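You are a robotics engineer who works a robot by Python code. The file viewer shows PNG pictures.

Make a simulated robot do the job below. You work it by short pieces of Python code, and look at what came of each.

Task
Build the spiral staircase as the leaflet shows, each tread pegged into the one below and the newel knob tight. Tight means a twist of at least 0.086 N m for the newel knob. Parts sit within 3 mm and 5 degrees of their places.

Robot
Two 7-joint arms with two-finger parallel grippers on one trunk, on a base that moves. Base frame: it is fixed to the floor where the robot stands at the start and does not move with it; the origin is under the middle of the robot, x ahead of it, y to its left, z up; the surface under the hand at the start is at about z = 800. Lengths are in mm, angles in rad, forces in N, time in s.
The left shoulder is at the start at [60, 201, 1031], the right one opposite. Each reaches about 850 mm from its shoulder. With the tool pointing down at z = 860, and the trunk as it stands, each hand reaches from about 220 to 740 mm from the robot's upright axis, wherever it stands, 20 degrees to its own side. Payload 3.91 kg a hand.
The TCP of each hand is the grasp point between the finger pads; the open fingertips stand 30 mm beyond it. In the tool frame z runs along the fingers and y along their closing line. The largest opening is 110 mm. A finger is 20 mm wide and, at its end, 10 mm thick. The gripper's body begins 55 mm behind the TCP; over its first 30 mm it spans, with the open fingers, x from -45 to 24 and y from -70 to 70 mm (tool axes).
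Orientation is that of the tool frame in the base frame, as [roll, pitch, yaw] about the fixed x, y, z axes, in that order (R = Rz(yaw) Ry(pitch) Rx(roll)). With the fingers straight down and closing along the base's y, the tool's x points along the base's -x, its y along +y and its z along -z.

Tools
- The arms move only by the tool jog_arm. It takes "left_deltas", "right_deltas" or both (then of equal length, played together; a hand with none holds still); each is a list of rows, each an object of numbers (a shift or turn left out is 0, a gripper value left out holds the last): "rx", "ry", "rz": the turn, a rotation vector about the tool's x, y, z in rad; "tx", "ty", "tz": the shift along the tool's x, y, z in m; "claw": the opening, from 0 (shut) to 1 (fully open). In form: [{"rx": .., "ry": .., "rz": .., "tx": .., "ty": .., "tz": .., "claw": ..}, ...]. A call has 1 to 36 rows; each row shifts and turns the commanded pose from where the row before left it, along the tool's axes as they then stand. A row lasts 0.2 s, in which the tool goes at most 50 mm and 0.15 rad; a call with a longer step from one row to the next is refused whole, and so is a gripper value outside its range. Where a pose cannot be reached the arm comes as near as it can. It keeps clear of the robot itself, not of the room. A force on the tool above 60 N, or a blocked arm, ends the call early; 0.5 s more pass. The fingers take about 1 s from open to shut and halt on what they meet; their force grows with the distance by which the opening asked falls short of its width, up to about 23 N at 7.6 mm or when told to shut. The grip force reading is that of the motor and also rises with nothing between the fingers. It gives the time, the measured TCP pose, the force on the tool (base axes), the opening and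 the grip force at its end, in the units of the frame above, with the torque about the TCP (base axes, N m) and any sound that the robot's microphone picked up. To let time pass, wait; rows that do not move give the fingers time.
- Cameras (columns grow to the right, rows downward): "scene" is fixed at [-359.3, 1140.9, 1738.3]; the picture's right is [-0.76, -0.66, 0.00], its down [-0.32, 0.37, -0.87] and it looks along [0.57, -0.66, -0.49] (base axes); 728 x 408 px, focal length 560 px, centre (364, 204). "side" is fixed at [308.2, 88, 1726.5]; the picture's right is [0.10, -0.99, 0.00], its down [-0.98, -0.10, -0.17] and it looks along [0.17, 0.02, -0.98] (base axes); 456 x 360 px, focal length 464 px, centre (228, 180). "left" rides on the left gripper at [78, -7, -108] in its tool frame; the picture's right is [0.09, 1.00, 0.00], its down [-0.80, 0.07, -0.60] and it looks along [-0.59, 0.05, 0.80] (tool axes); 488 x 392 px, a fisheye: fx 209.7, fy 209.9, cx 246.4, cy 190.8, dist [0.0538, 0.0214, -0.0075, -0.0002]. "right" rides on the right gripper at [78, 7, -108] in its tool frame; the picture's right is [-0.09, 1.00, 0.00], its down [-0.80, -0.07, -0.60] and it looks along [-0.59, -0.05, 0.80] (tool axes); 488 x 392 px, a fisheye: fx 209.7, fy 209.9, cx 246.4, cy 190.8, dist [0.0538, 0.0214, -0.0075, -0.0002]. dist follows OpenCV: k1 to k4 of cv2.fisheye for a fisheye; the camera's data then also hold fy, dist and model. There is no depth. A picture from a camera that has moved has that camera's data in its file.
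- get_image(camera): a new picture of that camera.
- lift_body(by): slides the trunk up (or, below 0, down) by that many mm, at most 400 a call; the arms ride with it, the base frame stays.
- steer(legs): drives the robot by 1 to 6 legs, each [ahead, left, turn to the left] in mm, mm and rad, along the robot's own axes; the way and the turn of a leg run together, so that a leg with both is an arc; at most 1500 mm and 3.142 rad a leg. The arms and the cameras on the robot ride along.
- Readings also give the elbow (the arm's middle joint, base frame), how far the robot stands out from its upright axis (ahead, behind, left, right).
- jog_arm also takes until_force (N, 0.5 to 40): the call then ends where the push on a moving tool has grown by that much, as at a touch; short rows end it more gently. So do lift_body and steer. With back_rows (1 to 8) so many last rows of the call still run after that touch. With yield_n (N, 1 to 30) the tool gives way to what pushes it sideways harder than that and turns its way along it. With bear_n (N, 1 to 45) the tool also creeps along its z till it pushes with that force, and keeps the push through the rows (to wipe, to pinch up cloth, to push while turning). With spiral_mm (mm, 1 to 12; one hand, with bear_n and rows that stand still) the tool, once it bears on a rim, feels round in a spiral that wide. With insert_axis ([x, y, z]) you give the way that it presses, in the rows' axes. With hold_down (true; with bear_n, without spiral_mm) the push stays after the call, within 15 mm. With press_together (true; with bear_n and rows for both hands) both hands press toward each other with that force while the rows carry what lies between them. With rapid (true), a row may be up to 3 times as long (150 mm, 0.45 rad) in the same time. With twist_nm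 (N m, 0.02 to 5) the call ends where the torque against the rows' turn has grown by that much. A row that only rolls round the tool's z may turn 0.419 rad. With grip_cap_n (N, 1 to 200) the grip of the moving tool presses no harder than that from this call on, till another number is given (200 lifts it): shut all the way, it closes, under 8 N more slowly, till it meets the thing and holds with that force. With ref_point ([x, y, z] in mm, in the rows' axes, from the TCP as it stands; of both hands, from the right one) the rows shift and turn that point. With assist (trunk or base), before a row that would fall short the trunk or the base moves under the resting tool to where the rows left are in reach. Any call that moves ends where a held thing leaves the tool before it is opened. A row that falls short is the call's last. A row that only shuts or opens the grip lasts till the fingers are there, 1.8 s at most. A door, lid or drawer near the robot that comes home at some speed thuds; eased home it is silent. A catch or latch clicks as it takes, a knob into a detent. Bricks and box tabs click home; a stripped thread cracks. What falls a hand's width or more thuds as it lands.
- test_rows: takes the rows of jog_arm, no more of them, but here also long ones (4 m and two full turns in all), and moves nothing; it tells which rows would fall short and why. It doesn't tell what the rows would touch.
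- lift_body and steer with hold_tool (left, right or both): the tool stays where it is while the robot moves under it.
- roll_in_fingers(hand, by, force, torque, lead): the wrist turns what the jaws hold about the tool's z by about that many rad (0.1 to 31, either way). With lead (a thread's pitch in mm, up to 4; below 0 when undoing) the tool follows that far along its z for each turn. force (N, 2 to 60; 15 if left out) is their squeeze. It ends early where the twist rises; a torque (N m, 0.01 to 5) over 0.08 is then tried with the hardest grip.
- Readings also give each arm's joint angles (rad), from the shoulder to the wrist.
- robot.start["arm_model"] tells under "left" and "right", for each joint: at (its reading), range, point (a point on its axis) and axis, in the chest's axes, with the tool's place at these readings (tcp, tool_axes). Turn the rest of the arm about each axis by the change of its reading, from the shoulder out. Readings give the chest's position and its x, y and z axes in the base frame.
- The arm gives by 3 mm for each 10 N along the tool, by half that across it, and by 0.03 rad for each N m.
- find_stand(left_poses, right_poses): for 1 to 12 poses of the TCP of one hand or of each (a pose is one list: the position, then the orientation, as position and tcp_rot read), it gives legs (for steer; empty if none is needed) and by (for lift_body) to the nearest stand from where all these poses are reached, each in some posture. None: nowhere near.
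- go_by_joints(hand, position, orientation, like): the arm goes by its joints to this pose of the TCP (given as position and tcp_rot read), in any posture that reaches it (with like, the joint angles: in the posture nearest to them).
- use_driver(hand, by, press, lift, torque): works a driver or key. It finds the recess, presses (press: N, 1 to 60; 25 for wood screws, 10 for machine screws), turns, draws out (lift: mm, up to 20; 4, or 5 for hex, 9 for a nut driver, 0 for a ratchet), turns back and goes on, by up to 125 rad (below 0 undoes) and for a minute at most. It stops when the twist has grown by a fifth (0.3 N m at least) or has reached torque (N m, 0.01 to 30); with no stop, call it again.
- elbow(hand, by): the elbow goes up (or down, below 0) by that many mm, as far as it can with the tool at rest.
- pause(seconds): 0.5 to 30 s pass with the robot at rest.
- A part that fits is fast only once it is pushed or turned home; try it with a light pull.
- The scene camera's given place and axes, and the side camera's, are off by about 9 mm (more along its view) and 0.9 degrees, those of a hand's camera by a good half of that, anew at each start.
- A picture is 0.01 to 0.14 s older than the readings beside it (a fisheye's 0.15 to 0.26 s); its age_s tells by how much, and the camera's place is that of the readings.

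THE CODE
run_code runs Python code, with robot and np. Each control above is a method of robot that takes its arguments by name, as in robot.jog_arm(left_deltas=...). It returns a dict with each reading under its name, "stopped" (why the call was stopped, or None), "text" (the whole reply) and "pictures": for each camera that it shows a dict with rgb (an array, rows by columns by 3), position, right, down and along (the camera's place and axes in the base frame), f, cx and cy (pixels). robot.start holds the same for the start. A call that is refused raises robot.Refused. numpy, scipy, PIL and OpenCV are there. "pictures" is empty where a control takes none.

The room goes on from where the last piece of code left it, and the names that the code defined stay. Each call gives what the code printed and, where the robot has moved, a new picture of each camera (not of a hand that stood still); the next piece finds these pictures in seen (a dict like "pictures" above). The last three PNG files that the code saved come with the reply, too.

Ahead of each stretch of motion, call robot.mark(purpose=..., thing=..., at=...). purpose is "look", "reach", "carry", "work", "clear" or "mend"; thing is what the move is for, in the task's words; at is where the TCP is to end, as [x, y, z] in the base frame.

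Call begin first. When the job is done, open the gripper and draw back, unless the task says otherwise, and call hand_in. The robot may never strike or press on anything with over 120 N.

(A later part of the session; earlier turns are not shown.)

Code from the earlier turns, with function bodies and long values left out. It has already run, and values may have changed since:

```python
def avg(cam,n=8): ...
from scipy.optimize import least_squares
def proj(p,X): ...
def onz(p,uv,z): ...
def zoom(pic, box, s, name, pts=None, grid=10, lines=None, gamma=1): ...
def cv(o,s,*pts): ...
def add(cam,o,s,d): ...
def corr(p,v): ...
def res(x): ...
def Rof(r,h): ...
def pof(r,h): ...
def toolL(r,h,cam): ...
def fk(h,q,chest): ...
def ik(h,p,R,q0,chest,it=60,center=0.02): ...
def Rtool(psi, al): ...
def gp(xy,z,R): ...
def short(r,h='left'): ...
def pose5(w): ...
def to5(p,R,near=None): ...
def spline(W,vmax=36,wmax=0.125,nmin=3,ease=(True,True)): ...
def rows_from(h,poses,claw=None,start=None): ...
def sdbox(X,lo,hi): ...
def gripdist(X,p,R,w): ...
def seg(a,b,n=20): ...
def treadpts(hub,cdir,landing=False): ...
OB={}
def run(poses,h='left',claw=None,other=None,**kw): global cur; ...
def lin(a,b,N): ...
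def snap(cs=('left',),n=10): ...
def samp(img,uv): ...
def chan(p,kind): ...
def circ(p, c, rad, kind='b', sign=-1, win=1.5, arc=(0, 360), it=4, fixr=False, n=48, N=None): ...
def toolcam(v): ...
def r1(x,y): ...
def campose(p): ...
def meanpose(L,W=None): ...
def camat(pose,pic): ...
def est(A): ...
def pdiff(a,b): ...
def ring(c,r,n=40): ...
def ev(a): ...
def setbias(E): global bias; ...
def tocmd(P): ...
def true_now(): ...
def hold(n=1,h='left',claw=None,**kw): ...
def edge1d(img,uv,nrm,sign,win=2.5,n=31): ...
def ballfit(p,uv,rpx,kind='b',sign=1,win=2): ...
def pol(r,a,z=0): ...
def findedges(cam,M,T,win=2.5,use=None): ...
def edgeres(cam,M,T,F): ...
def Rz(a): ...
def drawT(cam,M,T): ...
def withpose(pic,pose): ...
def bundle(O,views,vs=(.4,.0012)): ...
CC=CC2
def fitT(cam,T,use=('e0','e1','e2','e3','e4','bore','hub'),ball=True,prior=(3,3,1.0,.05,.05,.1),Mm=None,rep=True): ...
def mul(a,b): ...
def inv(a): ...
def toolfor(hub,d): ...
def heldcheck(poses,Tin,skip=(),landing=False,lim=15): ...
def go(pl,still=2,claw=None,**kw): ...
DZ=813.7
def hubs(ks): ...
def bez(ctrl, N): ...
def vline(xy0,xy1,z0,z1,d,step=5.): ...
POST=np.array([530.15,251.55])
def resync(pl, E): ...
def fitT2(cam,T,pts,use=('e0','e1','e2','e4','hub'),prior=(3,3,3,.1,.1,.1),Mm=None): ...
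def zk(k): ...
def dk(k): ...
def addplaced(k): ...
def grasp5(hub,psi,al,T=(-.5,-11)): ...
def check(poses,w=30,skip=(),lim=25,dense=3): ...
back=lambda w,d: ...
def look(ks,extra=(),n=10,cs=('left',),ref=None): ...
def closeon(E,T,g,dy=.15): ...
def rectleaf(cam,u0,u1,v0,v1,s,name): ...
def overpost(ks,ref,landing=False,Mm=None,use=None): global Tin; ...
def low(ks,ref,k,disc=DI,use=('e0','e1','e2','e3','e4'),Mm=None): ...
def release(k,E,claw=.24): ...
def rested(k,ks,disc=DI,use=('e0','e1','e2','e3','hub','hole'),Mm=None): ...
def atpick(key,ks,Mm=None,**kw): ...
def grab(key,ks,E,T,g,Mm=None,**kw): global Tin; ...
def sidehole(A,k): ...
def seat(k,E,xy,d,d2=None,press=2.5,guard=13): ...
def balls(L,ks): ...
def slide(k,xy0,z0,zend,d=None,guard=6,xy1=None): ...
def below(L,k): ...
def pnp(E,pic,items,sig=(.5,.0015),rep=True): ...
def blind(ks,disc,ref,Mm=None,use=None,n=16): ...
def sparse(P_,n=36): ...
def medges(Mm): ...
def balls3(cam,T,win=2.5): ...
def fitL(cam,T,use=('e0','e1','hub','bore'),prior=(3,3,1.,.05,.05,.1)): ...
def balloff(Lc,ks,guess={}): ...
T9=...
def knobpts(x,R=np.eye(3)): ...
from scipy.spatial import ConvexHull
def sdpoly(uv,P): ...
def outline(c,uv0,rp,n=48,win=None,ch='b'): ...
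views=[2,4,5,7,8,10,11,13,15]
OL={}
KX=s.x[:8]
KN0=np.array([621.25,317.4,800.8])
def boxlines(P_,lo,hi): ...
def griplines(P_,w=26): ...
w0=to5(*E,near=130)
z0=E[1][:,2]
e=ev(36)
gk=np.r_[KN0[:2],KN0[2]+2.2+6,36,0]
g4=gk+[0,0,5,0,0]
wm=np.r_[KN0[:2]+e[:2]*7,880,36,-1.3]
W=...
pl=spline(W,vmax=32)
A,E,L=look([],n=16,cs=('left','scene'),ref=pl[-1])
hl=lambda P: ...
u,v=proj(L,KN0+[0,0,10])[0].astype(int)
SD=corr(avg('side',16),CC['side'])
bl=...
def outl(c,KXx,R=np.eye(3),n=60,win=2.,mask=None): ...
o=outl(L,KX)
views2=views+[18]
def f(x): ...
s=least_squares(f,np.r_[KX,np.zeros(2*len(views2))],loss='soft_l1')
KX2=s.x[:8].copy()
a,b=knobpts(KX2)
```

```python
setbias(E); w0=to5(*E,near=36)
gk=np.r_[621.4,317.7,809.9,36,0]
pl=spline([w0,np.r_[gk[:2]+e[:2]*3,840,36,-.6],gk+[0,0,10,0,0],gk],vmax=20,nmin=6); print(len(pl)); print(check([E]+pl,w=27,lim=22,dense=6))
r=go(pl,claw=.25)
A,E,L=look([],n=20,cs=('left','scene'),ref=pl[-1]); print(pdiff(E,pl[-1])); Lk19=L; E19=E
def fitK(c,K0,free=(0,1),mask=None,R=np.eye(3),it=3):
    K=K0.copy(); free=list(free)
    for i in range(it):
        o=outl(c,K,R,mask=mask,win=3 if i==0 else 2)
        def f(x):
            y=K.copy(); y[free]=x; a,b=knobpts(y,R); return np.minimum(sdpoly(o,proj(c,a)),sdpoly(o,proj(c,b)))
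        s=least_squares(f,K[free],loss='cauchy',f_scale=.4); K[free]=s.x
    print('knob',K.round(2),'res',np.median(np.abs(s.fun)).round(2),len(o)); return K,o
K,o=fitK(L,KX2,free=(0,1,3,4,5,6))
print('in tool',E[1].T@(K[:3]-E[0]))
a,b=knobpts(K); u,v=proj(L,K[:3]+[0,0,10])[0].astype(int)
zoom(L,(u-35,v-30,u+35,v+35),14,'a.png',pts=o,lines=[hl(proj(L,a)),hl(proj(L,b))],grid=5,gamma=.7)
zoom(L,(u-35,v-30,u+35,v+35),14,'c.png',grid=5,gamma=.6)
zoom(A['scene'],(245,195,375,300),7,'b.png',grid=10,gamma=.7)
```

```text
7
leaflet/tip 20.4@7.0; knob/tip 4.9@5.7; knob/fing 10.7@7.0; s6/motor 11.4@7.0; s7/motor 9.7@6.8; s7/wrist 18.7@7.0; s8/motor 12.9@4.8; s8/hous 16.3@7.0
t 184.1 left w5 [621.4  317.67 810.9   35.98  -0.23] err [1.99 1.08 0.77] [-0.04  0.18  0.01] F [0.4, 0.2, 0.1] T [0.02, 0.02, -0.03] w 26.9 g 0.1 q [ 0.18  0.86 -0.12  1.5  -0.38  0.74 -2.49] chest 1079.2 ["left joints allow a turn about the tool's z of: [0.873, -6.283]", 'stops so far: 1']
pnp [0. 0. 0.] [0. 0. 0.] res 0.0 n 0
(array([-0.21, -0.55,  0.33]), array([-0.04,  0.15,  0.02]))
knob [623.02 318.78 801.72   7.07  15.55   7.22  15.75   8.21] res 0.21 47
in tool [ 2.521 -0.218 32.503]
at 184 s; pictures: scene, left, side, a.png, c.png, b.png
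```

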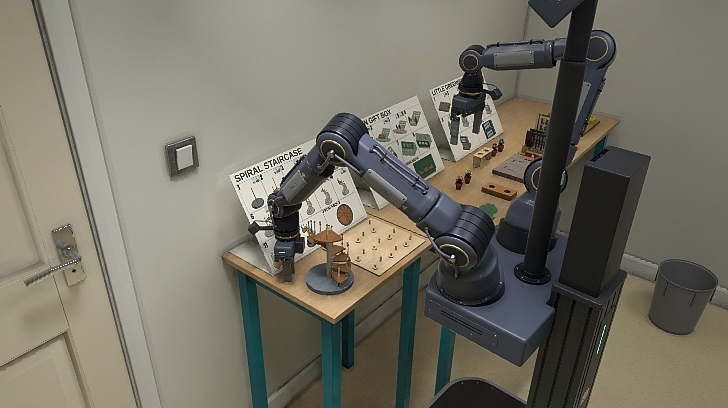

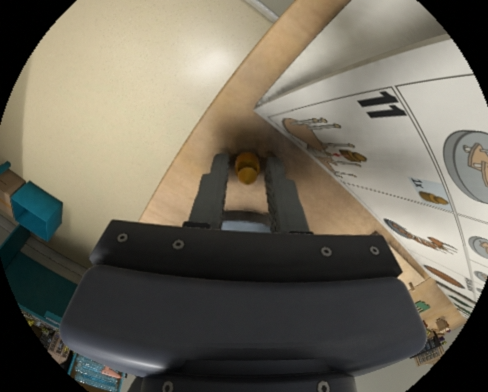

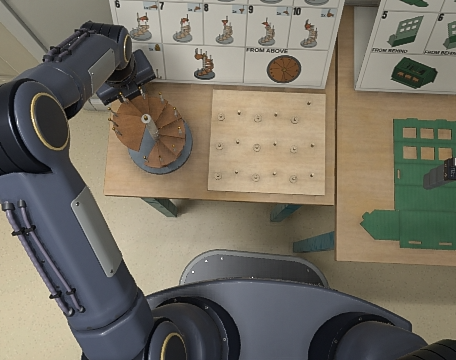

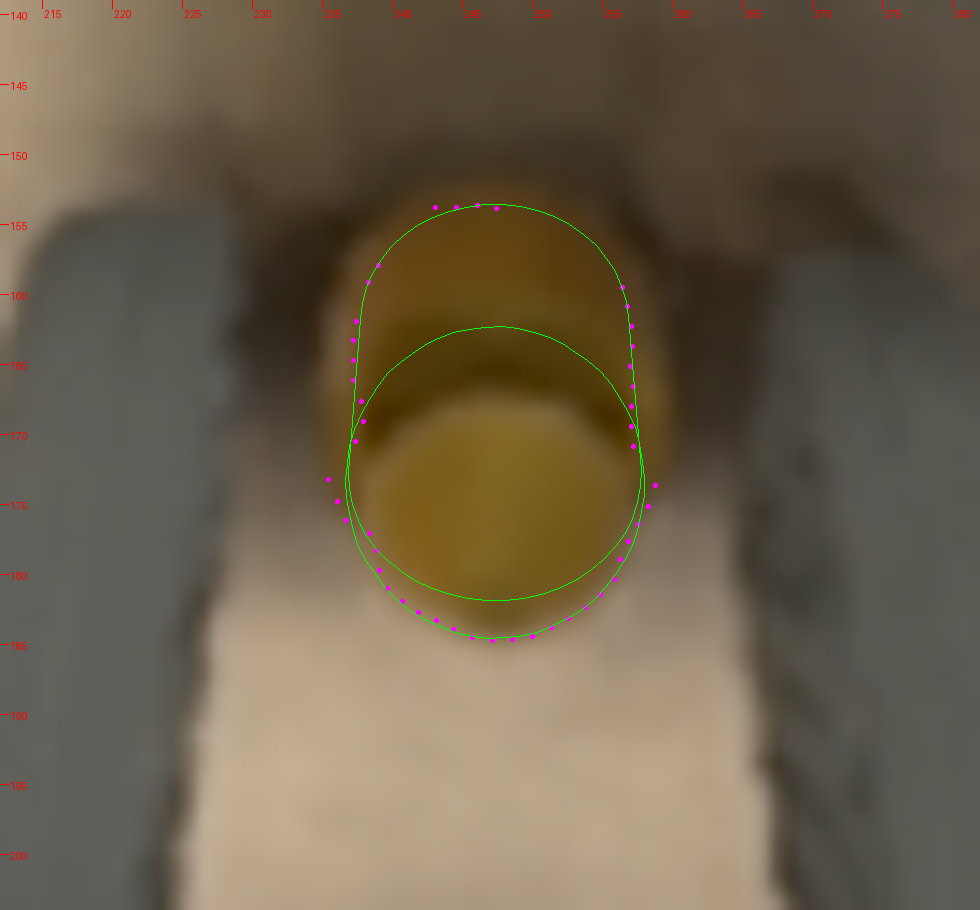

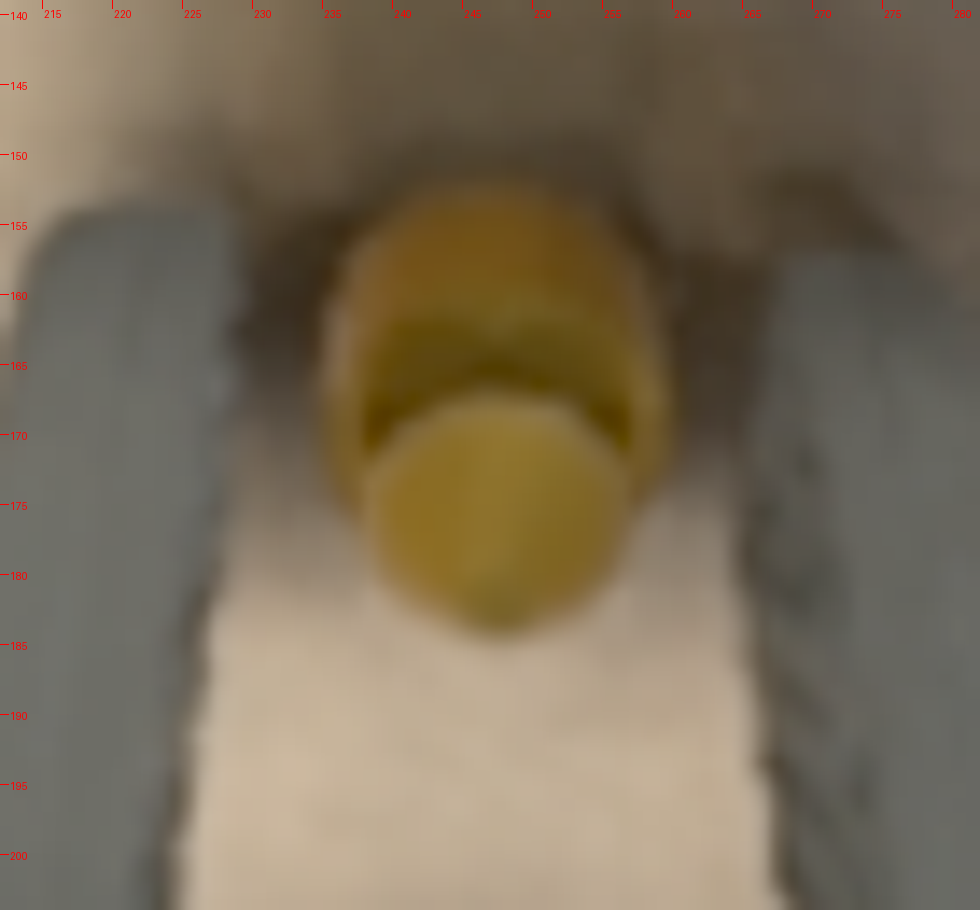

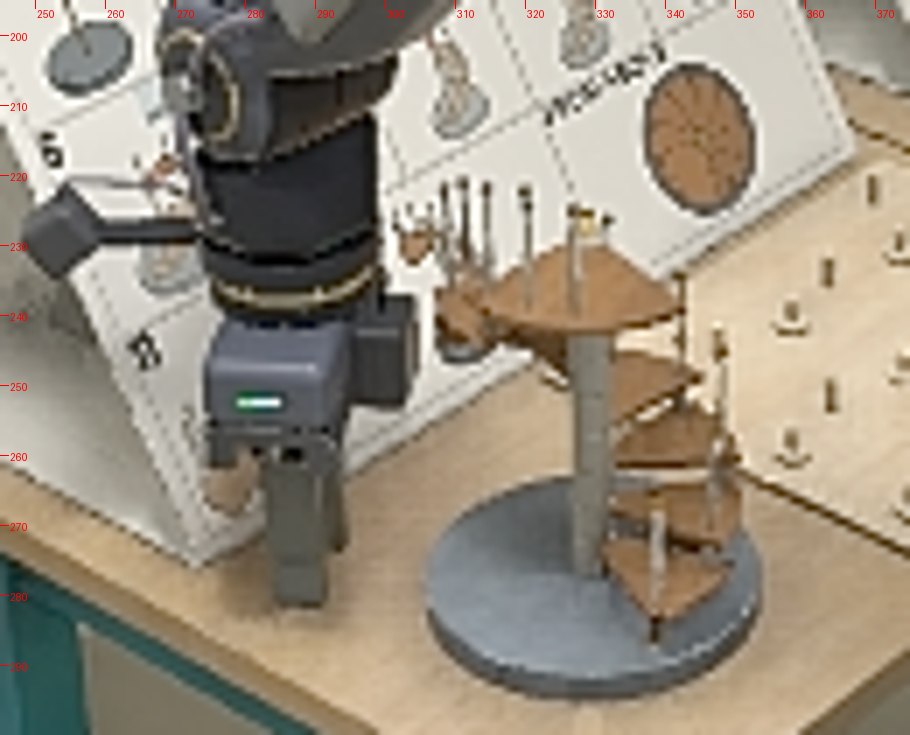

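```python
def outl2(c,KXx,R=np.eye(3),n=70,win=2.5):
    a,b=knobpts(KXx,R); P=hl(np.vstack([proj(c,a),proj(c,b)])); cen=P.mean(0)
    d=np.r_[0,np.cumsum(np.linalg.norm(np.diff(P,axis=0),axis=1))]; s=np.linspace(0,d[-1],n,endpoint=False); uv=np.c_[np.interp(s,d,P[:,0]),np.interp(s,d,P[:,1])]
    t=np.roll(uv,-1,0)-np.roll(uv,1,0); t/=np.linalg.norm(t,axis=1)[:,None]; N=np.c_[t[:,1],-t[:,0]]; N*=np.sign((N*(uv-cen)).sum(1))[:,None]
    e1,ok1,g1=edge1d(chan(c,'r'),uv,N,-1,win); e2,ok2,g2=edge1d(chan(c,'b'),uv,N,1,win)
    return np.vstack([e1[ok1&(uv[:,1]<170)],e2[ok2&(uv[:,1]>174)]])
K1=KX2.copy(); o=outl2(L,K1)
def f(x):
    y=K1.copy(); y[[0,1,3,5,6]]=x; a,b=knobpts(y); return np.minimum(sdpoly(o,proj(L,a)),sdpoly(o,proj(L,b)))
s=least_squares(f,K1[[0,1,3,5,6]],loss='cauchy',f_scale=.4); K1[[0,1,3,5,6]]=s.x; print(K1.round(2),'in tool',E[1].T@(K1[:3]-E[0]))
a,b=knobpts(K1)
fing=[l for sg in (1,-1) for l in boxlines(E,[-10,min(sg*13.45,sg*23.45),10],[10,max(sg*13.45,sg*23.45),30])]
zoom(L,(u-40,v-30,u+40,v+35),13,'a.png',pts=o,lines=[hl(proj(L,a)),hl(proj(L,b))]+[proj(L,l) for l in fing],grid=5,gamma=.6)
OL[19]=o; views2=views+[18,19]
def f(x):
    r=[]
    for j,i in enumerate(views2):
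        c=globals()['Lk%d'%i]; y=x[:8].copy(); y[:2]+=x[9+2*j:11+2*j]; a,b=knobpts(y)
        r.append((np.minimum(sdpoly(OL[i],proj(c,a)),sdpoly(OL[i],proj(c,b)))-(x[8] if i<18 else 0))/.2)
    return np.concatenate(r+[x[9:]/.5,[(x[2]-801.2)/1.5,(x[7]-7)/1.5]])
s=least_squares(f,np.r_[KX2,0,np.zeros(2*len(views2))],loss='soft_l1'); print(s.x[:9].round(2),s.x[9:].reshape(-1,2).round(1).tolist())
K2=s.x[:8].copy(); K2[:2]+=s.x[-2:]; print('in tool',E[1].T@(K2[:3]-E[0]))
```

```text
[622.46 318.26 801.72   8.81   9.36   6.87  15.16   8.21] in tool [ 1.764 -0.122 32.505]
[621.44 317.57 799.92   8.9    9.86   6.71  16.7    6.87  -0.37] [[0.0, -0.1], [0.1, -0.2], [-0.1, 0.0], [-0.4, 0.2], [-0.3, 0.1], [0.3, -0.1], [0.3, -0.2], [0.2, 0.1], [-0.2, 0.0], [-0.4, -0.0], [0.3, 0.1]]
in tool [ 0.84  -0.042 34.31 ]
at 184 s; pictures: a.png
```

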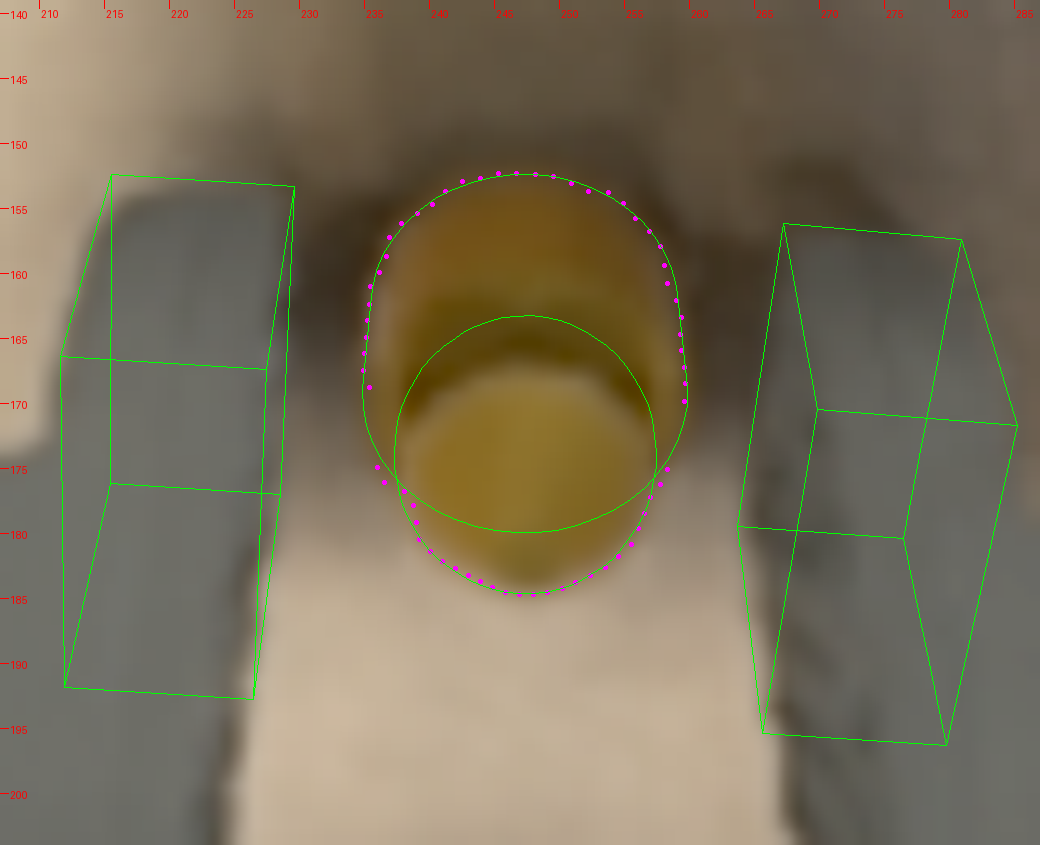

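```python
KM=K2.copy(); KM[3]=8.9
setbias(E); P_=pose5([K2[0],K2[1],808.2,36,0])
r=go([P_]*3,still=3,claw=[.25,.25,0])
A,E,L=look([],n=24,cs=('left',),ref=P_); print(pdiff(E,P_)); Lk20=L; E20=E
K3=KM.copy(); o=outl2(L,K3); o=o[(o[:,1]<157)|(o[:,1]>177)]
def f(x):
    y=K3.copy(); y[:2]=x; a,b=knobpts(y); return np.minimum(sdpoly(o,proj(L,a)),sdpoly(o,proj(L,b)))
s=least_squares(f,K3[:2],loss='cauchy',f_scale=.4); K3[:2]=s.x; print(K3.round(2),'in tool',E[1].T@(K3[:3]-E[0]))
a,b=knobpts(K3)
zoom(L,(u-40,v-30,u+40,v+35),13,'a.png',pts=o,lines=[hl(proj(L,a)),hl(proj(L,b))],grid=5,gamma=.6)
```

```text
t 185.8 left w5 [623.39 318.38 807.1   36.04   0.29] err [ 3.22  1.18 -1.  ] [ 0.18 -0.12  0.08] F [0.4, 0.4, -0.5] T [0.01, 0.0, 0.02] w 16.8 g 22.7 q [ 0.18  0.86 -0.12  1.5  -0.38  0.72 -2.49] chest 1079.2 ["left joints allow a turn about the tool's z of: [0.873, -6.283]", 'stops so far: 1']
pnp [0. 0. 0.] [0. 0. 0.] res 0.0 n 0
(array([ 0.65,  0.62, -0.69]), array([ 0.15, -0.12,  0.03]))
[622.25 318.03 799.92   8.9    9.86   6.71  16.7    6.87] in tool [-0.359  0.134 31.59 ]
at 186 s; pictures: scene, left, side, a.png
```

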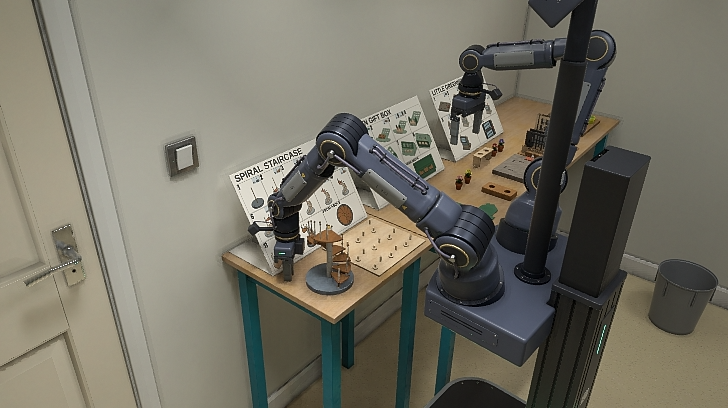

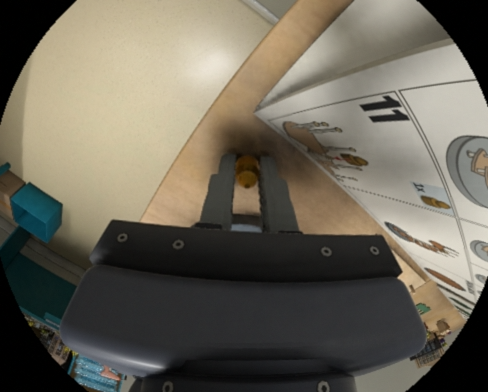

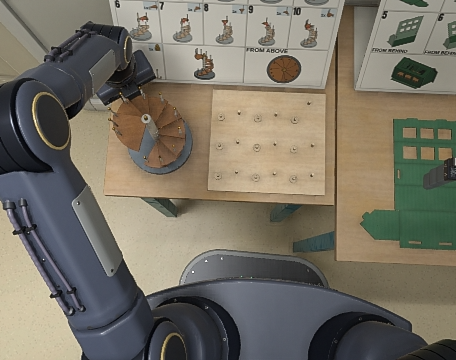

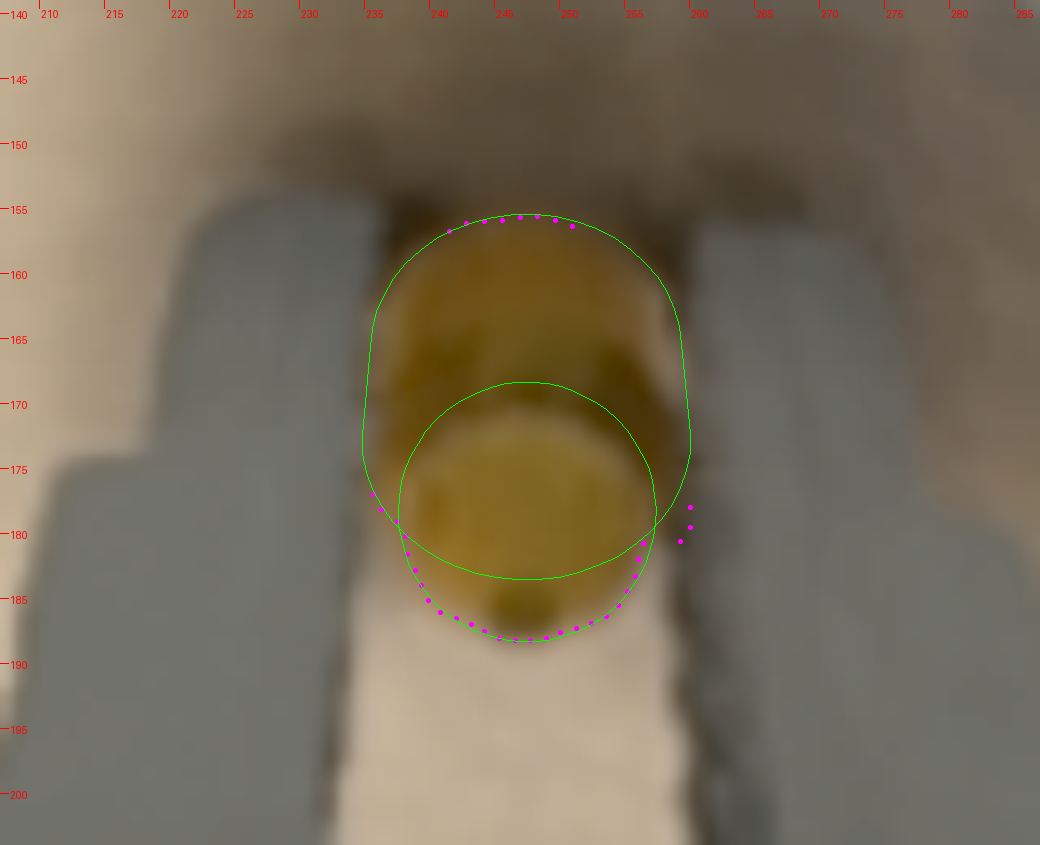

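```python
Kin=mul(inv(E),(K3[:3],np.eye(3))); print(Kin[0], Kin[1].round(3))
setbias(E); w0=to5(*E,near=36); del OB['knob']
kt=np.array([-.3,.1,31.6])
def kpose(base,psi):
    R=Rtool(psi,0); return (np.array(base,float)-R@kt,R)
PS0=320
we=to5(*kpose([*POST,1000.5],PS0),near=PS0)
W=[w0,w0+np.r_[e[:2]*2,25,0,-.5],np.r_[w0[:2]+e[:2]*10,900,36,-2],np.r_[w0[:2]+e[:2]*12,990,36,-2],np.r_[615,313,1058,70,0],np.r_[570,280,1058,190,0],np.r_[we[:2]+e[:2]*5,1040,300,0],we+[0,0,14,0,0],we]
pl=spline(W,vmax=34,wmax=.26); print(len(pl))
for p in pl: print(to5(*p).round(1))
print(check([E]+pl,w=18,lim=25,dense=6))
print(robot.test_rows(left_deltas=rows_from('left',tocmd(pl),None))['text'])
```

```text
[-0.359  0.134 31.59 ] [[ 0.809  0.588  0.003]
 [ 0.588 -0.809 -0.001]
 [ 0.002  0.003 -1.   ]]
28
[622.9 318.7 814.1  36.    0. ]
[624.1 319.6 830.6  36.   -0.3]
[626.3 321.1 856.9  36.   -0.9]
[628.7 322.9 889.8  36.   -1.5]
[630.4 324.1 922.8  36.1  -1.8]
[630.7 324.3 955.9  37.4  -1.9]
[628.8 322.9 988.9  42.2  -1.6]
[ 623.3  318.9 1019.9   54.1   -1.1]
[ 616.9  314.3 1037.    68.6   -0.6]
[ 610.9  309.9 1046.1   83.1   -0.4]
[ 605.1  305.7 1051.2   97.6   -0.2]
[ 599.5  301.6 1054.2  112.1   -0.1]
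[ 594.   297.6 1055.9  126.6   -0.1]
[ 588.6  293.6 1056.6  141.1   -0. ]
[ 583.3  289.8 1056.6  155.6   -0. ]
[ 578.1  285.9 1056.2  170.1   -0. ]
[ 572.9  282.2 1055.3  184.6   -0. ]
[ 567.9  278.5 1054.1  199.1    0. ]
[ 562.9  274.9 1052.6  213.6    0. ]
[ 558.   271.4 1050.7  228.1    0. ]
[ 553.2  267.9 1048.5  242.5    0. ]
[ 548.6  264.5 1045.9  257.     0. ]
[ 544.   261.2 1042.7  271.5    0. ]
[ 539.6  258.  1038.7  286.     0. ]
[ 535.4  255.  1033.2  300.5    0. ]
[ 532.3  252.8 1025.7  312.1    0. ]
[ 530.6  251.6 1014.7  319.1    0. ]
[ 530.4  251.4 1008.1  320.     0. ]
leaflet/tip 22.4@0.2; s6/motor 12.3@0.0; s7/motor 10.6@0.0; s7/wrist 19.5@0.0; s8/motor 14.6@1.5; s8/wrist 23.0@0.0; s8/hous 15.5@0.0
every row is in reach
at 186 s; pictures: scene, side
```

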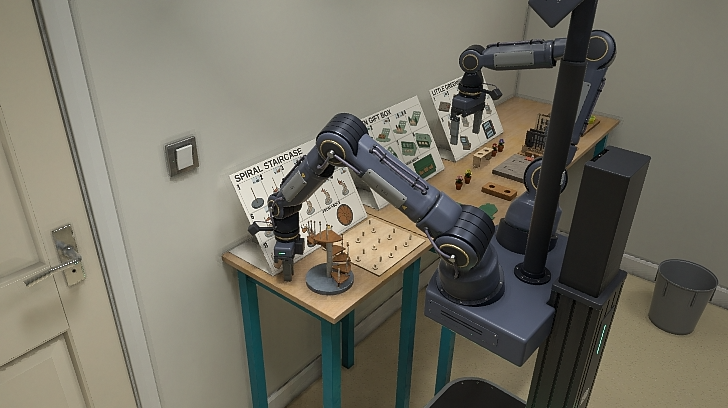

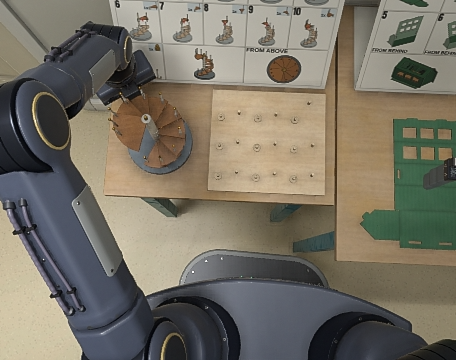

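```python
robot.mark(purpose='carry',thing='newel knob',at=kpose([*POST,975],PS0)[0].tolist())
r=go(pl,still=3,rapid=True)
A,E,L=look([],n=24,cs=('left','scene','side'),ref=pl[-1]); print(pdiff(E,pl[-1])); Lk21=L; E21=E
Kw=mul(E,Kin); print('knob base',Kw[0].round(2),'tilt',np.degrees(Kw[1][:2,2]).round(2))
Kk=KM.copy(); Kk[:3]=Kw[0]; a,b=knobpts(Kk,Kw[1])
lines=[hl(proj(L,a)),hl(proj(L,b)),proj(L,ring([*POST,976],2.0)),proj(L,ring(T9[0]-[.6,.2,0],8))]
zoom(L,(222,125,274,195),14,'a.png',lines=lines,grid=5)
zoom(L,(222,125,274,195),14,'b.png',grid=5)
```

```text
t 192.1 left w5 [ 530.49  250.69 1008.9   319.84    0.  ] err [2.38 0.41 0.2 ] [ 0.12 -0.01 -0.09] F [-0.2, 0.1, -0.4] T [-0.02, -0.03, -0.03] w 16.8 g 23.0 q [-0.84  0.49 -1.08  1.81  0.1   1.02  2.22] chest 1079.0 ["left joints allow a turn about the tool's z of: [5.76, -1.571]", 'stops so far: 1']
pnp [0. 0. 0.] [0. 0. 0.] res 0.0 n 0
(array([-0.28, -0.42,  0.34]), array([ 0.02,  0.02, -0.1 ]))
knob base [ 529.79  251.16 1000.85] tilt [ 0.19 -0.1 ]
at 192 s; pictures: scene, left, side, a.png, b.png
```

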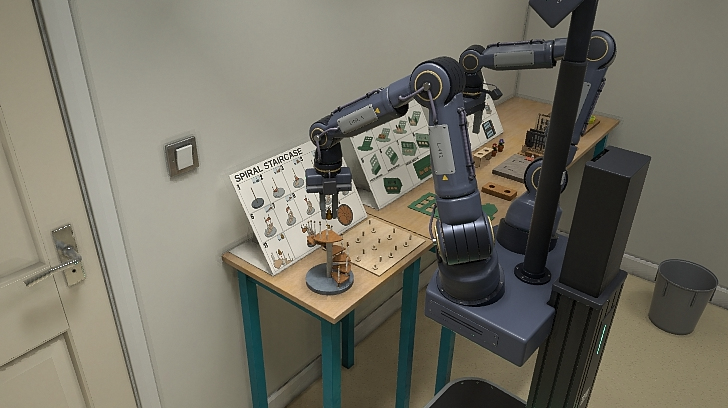

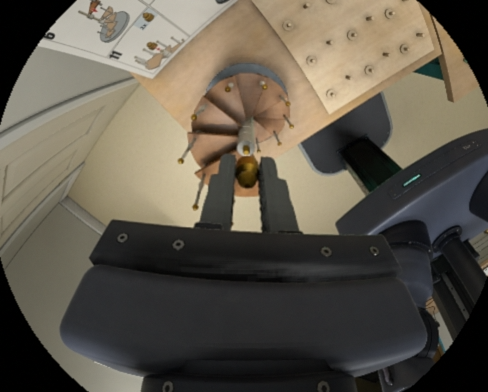

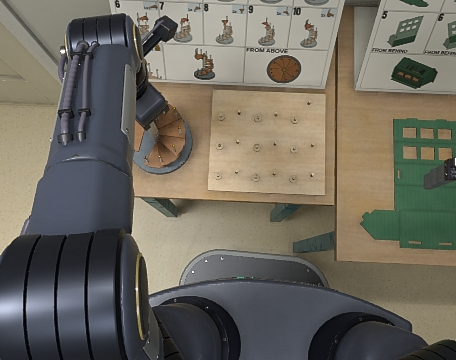

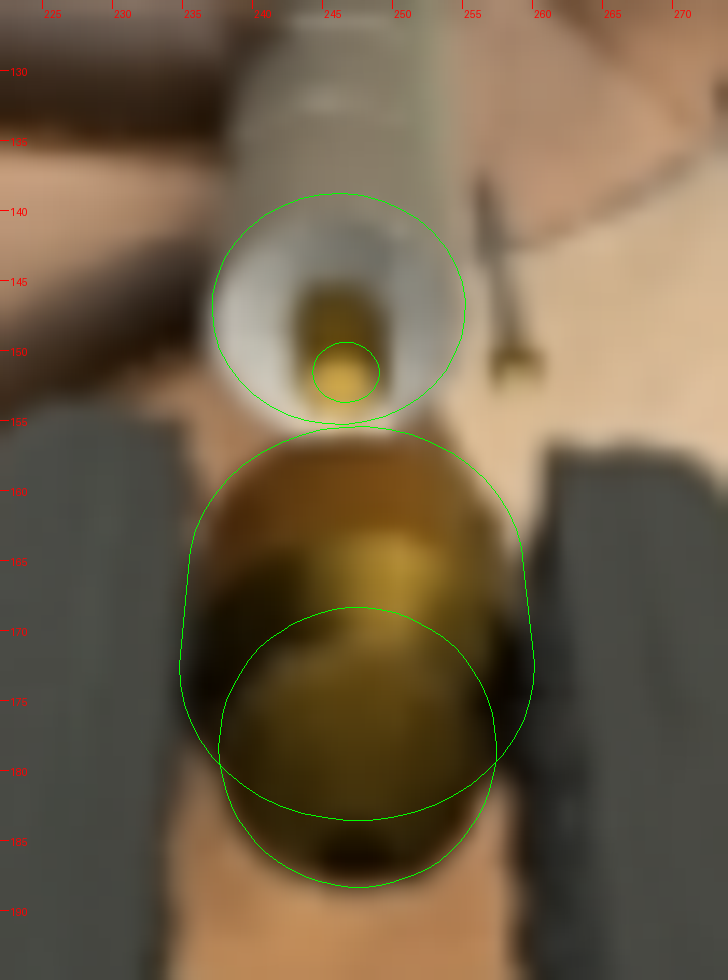

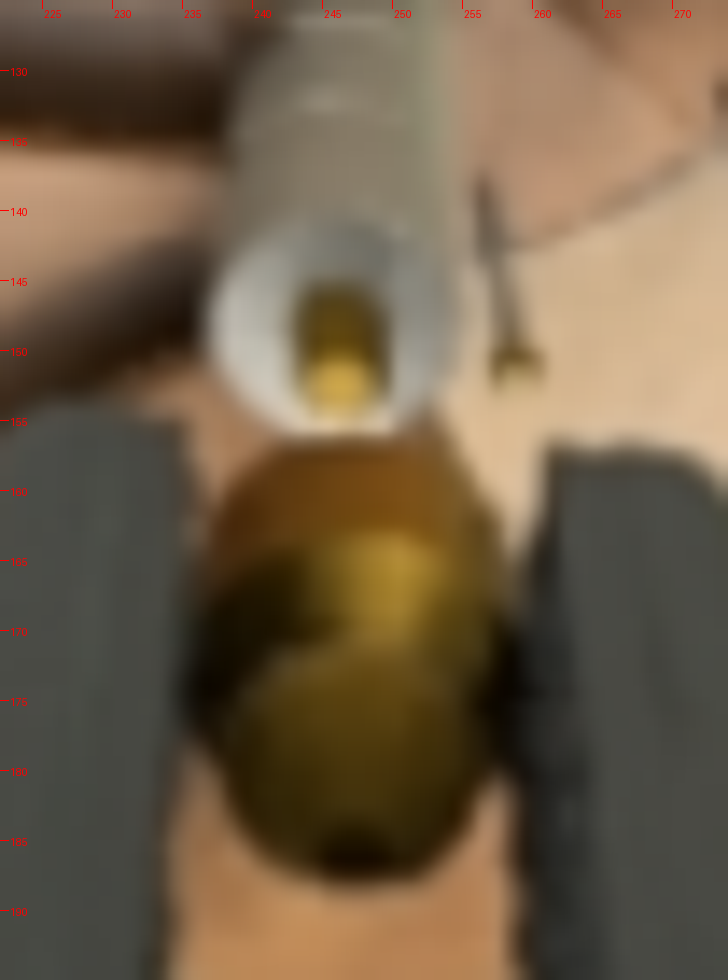

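```python
print('disc',circ(L,[*POST,DZ],65.3,'rb',1,win=3,arc=(260,380),n=80,fixr=True))
print('hub',circ(L,[*POST,966.6],8,'b',-1,win=2.5,arc=(30,100),n=30,fixr=True))
img=chan(L,'r'); sub=img[148:157,241:252]; print(np.round(sub).astype(int)); print(np.round(chan(L,'b')[142:158,240:254]).astype(int))
for uv in [(246.3,152.5),(246.3,152.8)]: print(onz(L,uv,976))
print(balloff(L,(2,3,4,5,6,7,8)))
zoom(L,(170,55,310,215),6.5,'a.png',pts=np.vstack([proj(L,bl),proj(L,ring([*POST,DZ],65.3))]))
```

```text
disc (array([530.271, 251.612, 813.7  ]), 65.3, 0.09775439637935557, 80)
hub (array([529.569, 252.68 , 966.6  ]), 8, 0.09134191202177341, 30)
[[172 143 100  89  94  93  88  82  98 139 146]
 [184 155 106  89  97  99  92  83 101 147 153]
 [193 168 120 108 128 133 118  91 102 156 159]
 [198 176 139 151 179 185 167 124 110 164 168]
 [204 187 163 178 198 203 189 150 127 168 172]
 [207 203 188 183 196 200 188 168 158 172 167]
 [198 210 210 198 208 205 194 192 193 172 152]
 [173 190 205 208 214 203 196 201 197 157 135]
 [143 133 134 130 131 127 126 132 135 126 127]]
[[117 125 124 121 115 110 106 102 100 102 111 113 117 116]
 [137 139 132 121 114 109 105 103 101 102 114 117 119 116]
 [147 144 135 117 104  99  94  94  97 104 120 123 121 116]
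 [152 147 131  99  70  61  58  65  82 104 122 125 122 117]
 [158 152 126  75  39  29  29  38  60  92 119 126 124 119]
 [162 152 117  59  28  21  20  24  40  74 115 127 127 123]
 [167 153 114  53  24  18  17  19  28  64 119 132 131 128]
 [175 165 125  57  20  15  14  15  24  64 126 139 138 132]
 [179 174 138  68  29  30  32  27  23  61 134 145 140 131]
 [182 179 144  81  60  64  65  60  46  65 141 153 144 135]
 [181 183 154 103  81  75  74  75  68  80 144 154 144 143]
 [166 180 170 133  96  84  82  84  94 114 146 142 126 137]
 [135 161 174 163 130 122 115 114 131 151 138 116  96 116]
 [103 122 146 160 154 151 135 133 146 149 110  83  70  90]
 [ 86  79  77  79  74  70  62  60  67  70  60  59  54  63]
 [ 63  42  30  26  23  22  22  23  25  28  33  39  41  50]]
[[529.666 252.315 976.   ]]
[[529.436 252.478 976.   ]]
{2: array([-0.07, -2.12]), 3: array([ 0.21, -1.5 ]), 4: array([ 0.97, -1.18]), 5: array([ 1.37, -0.86]), 6: array([ 1.78, -0.49]), 7: array([1.71, 0.39]), 8: array([1.67, 1.14])}
at 192 s; pictures: a.png
```

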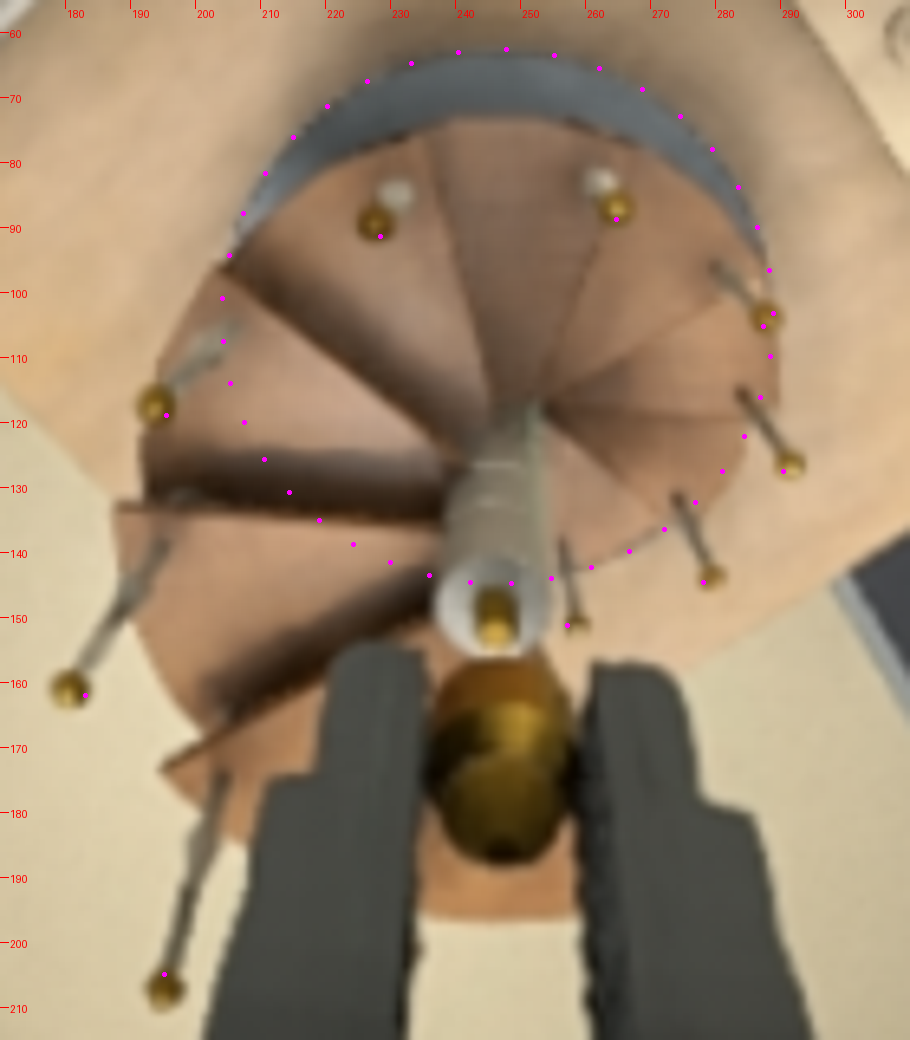

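```python
kt=np.array([-.45,.1,31.6]); setbias(E)
AX=np.array([529.8,252.1])
zs=[999,995,990,985,981,978.5,977,975.8,974.6,973.4,972.2]
pl=[kpose([*AX,z],PS0) for z in zs]
r=go(pl,still=2,until_force=4); print(r['stopped'],r.get('left_mean force'))
A,E,L=look([],n=24,cs=('left','scene')); Lk22=L; E22=E
print('knob base',(E[0]+E[1]@kt).round(2))
Kw=mul(E,Kin);Kk=KM.copy(); Kk[:3]=Kw[0]; a,b=knobpts(Kk,Kw[1])
lines=[hl(proj(L,a)),hl(proj(L,b)),proj(L,ring([529.7,252.4,966.8],8))]
zoom(L,(222,125,274,195),14,'a.png',lines=lines,grid=5)
zoom(A['scene'],(305,205,355,250),16,'b.png',grid=5,gamma=.7)
```

```text
t 195.0 left w5 [531.36 250.6  981.3  319.84   0.11] err [ 3.13 -0.56  1.24] [ 0.15 -0.16 -0.19] F [2.3, -0.4, -0.1] T [0.0, 0.01, 0.03] w 16.8 g 22.8 q [-0.77  0.54 -1.03  1.84  0.14  0.94  2.18] chest 1079.0 ["left joints allow a turn about the tool's z of: [5.76, -1.571]", 'stops so far: 1', "stopped in row 12 (left hand): the force on the tool changed by as much as was asked; the commanded pose now lies on the row's line, as far along as the tool got"]
stopped in row 12 (left hand): the force on the tool changed by as much as was asked; the commanded pose now lies on the row's line, as far along as the tool got None
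pnp [0. 0. 0.] [0. 0. 0.] res 0.0 n 0
knob base [530.27 251.65 972.92]
at 195 s; pictures: scene, left, side, a.png, b.png
```

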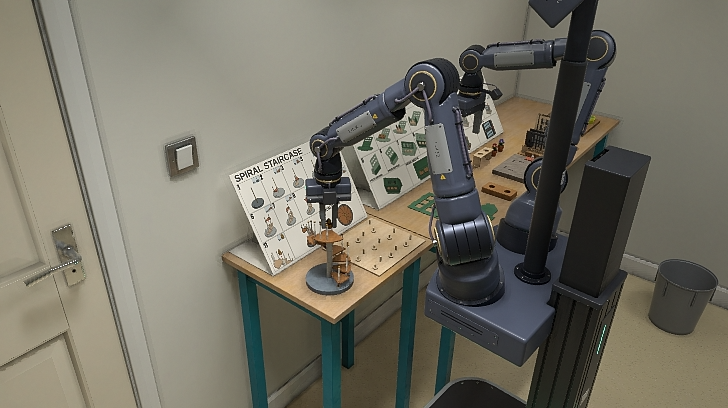

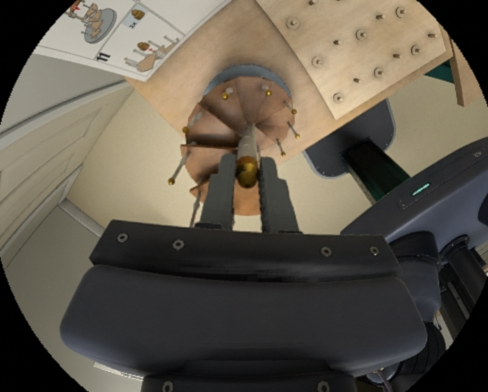

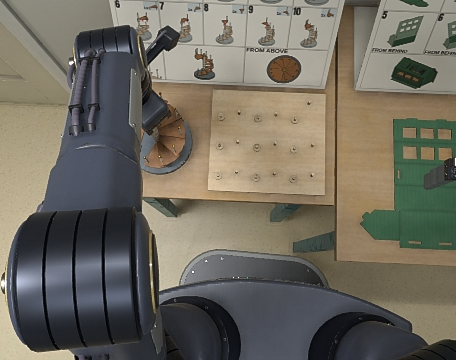

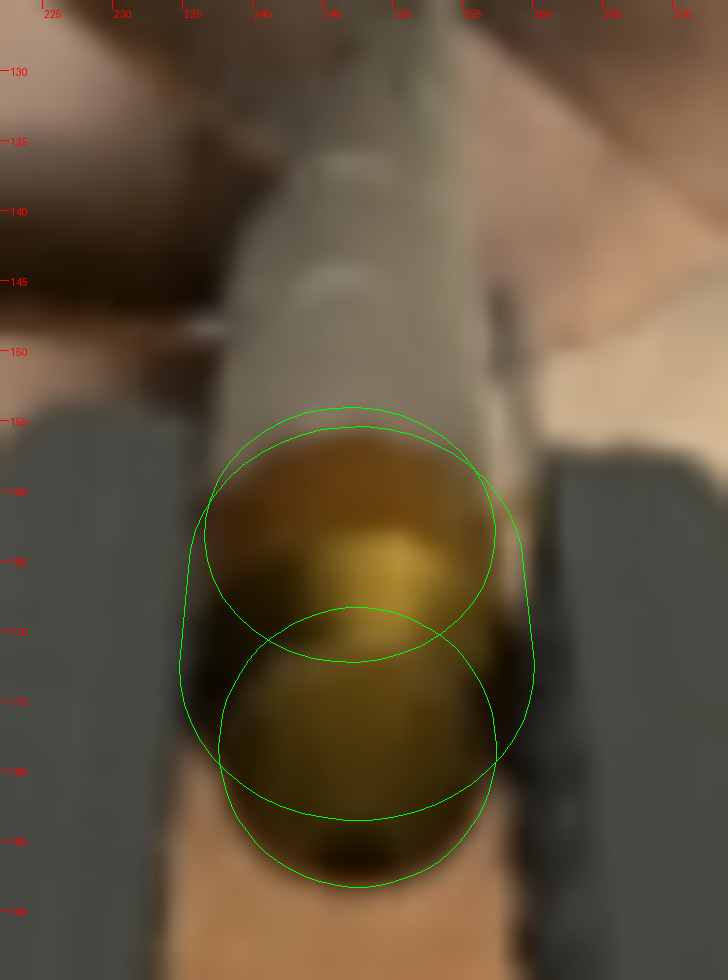

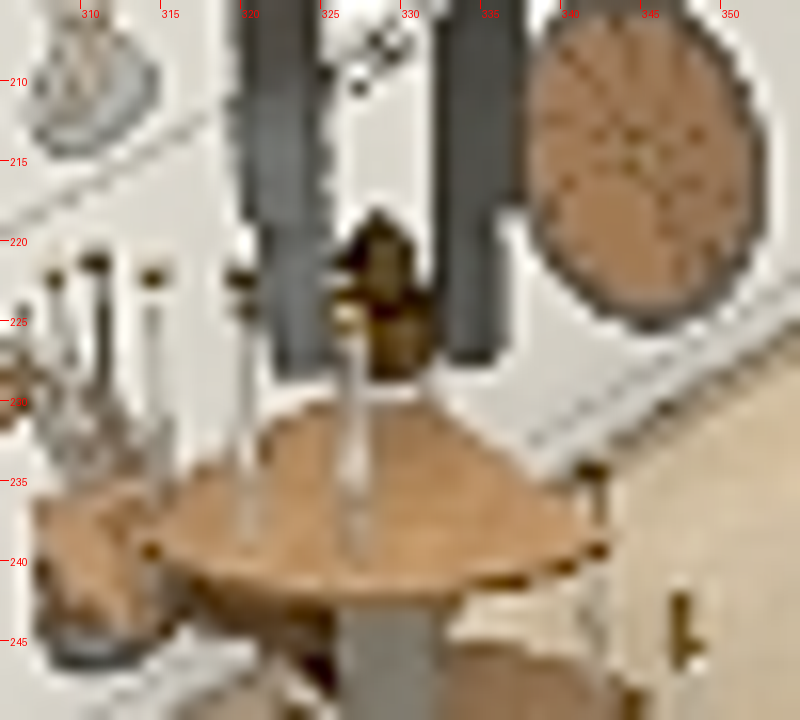

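```python
z_before=(E[0]+E[1]@kt)[2]
d=E[1].T@np.array([.35,-.1,0])/1000
rows=[dict(tx=float(d[0]),ty=float(d[1]),rz=.08)]+[dict(rz=a) for a in [.14]+[.28]*17+[.14]]+[dict()]*2
print(sum(x.get('rz',0) for x in rows))
robot.mark(purpose='work',thing='newel knob',at=(E[0]+[0,0,-6]).tolist())
try:
    r=robot.jog_arm(left_deltas=rows,bear_n=3,twist_nm=.07,ref_point=[-.4,.1,31.6])
except robot.Refused as ex:
    print('refused',ex); r=robot.jog_arm(left_deltas=rows,bear_n=3,twist_nm=.07)
cur=r; print('\n'.join(l for l in r['text'].split('\n') if not l.startswith('right')))
A,E,L=look([],n=24,cs=('left','scene')); Lk23=L; E23=E
print('knob base',(E[0]+E[1]@kt).round(2),to5(*E).round(2))
Kw=mul(E,Kin);Kk=KM.copy(); Kk[:3]=Kw[0]; a,b=knobpts(Kk,Kw[1])
lines=[hl(proj(L,a)),hl(proj(L,b)),proj(L,ring([530,251.9,966.8],8))]
zoom(L,(222,125,274,195),14,'a.png',lines=lines,grid=5)
zoom(A['scene'],(305,205,355,250),16,'b.png',grid=5,gamma=.7)
```

```text
5.12
clock: 199.7
left_position: [531.2, 253.2, 1003.9]
left_tcp_rot: [3.14, 0.006, 0.459]
left_wrist_force: [-0.7, -2.4, 4.3]
left_mean force: [0.21, -2.02, 2.87]
left_torque: [0.0, 0.02, 0.02]
left_grip_width: 16.8
left_grasp_force: 23.2
left_joint angles: [0.07, 0.344, 0.073, 1.841, -0.445, 1.007, -2.433]
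left_elbow: [273.3, 320.8, 1376.3]
left joints allow a turn about the tool's z of: [0.698, -6.283]
trunk travel left (down, up): [-524.0, 66.0]
robot x, y, heading: [102.8, 2.0, 0.005]
stands out: [523.0, 287.0, 384.0, 393.0]
chest position: [104.3, 0.6, 1079.9]
chest axes: [[1.0, 0.0015, -0.001], [-0.0015, 1.0, 0.0003], [0.001, -0.0003, 1.0]]
stops so far: 1
pnp [0. 0. 0.] [0. 0. 0.] res 0.0 n 0
knob base [529.88 252.2  972.45] [530.26 252.52 980.04  26.35  -0.27]
at 200 s; pictures: scene, left, side, a.png, b.png
```

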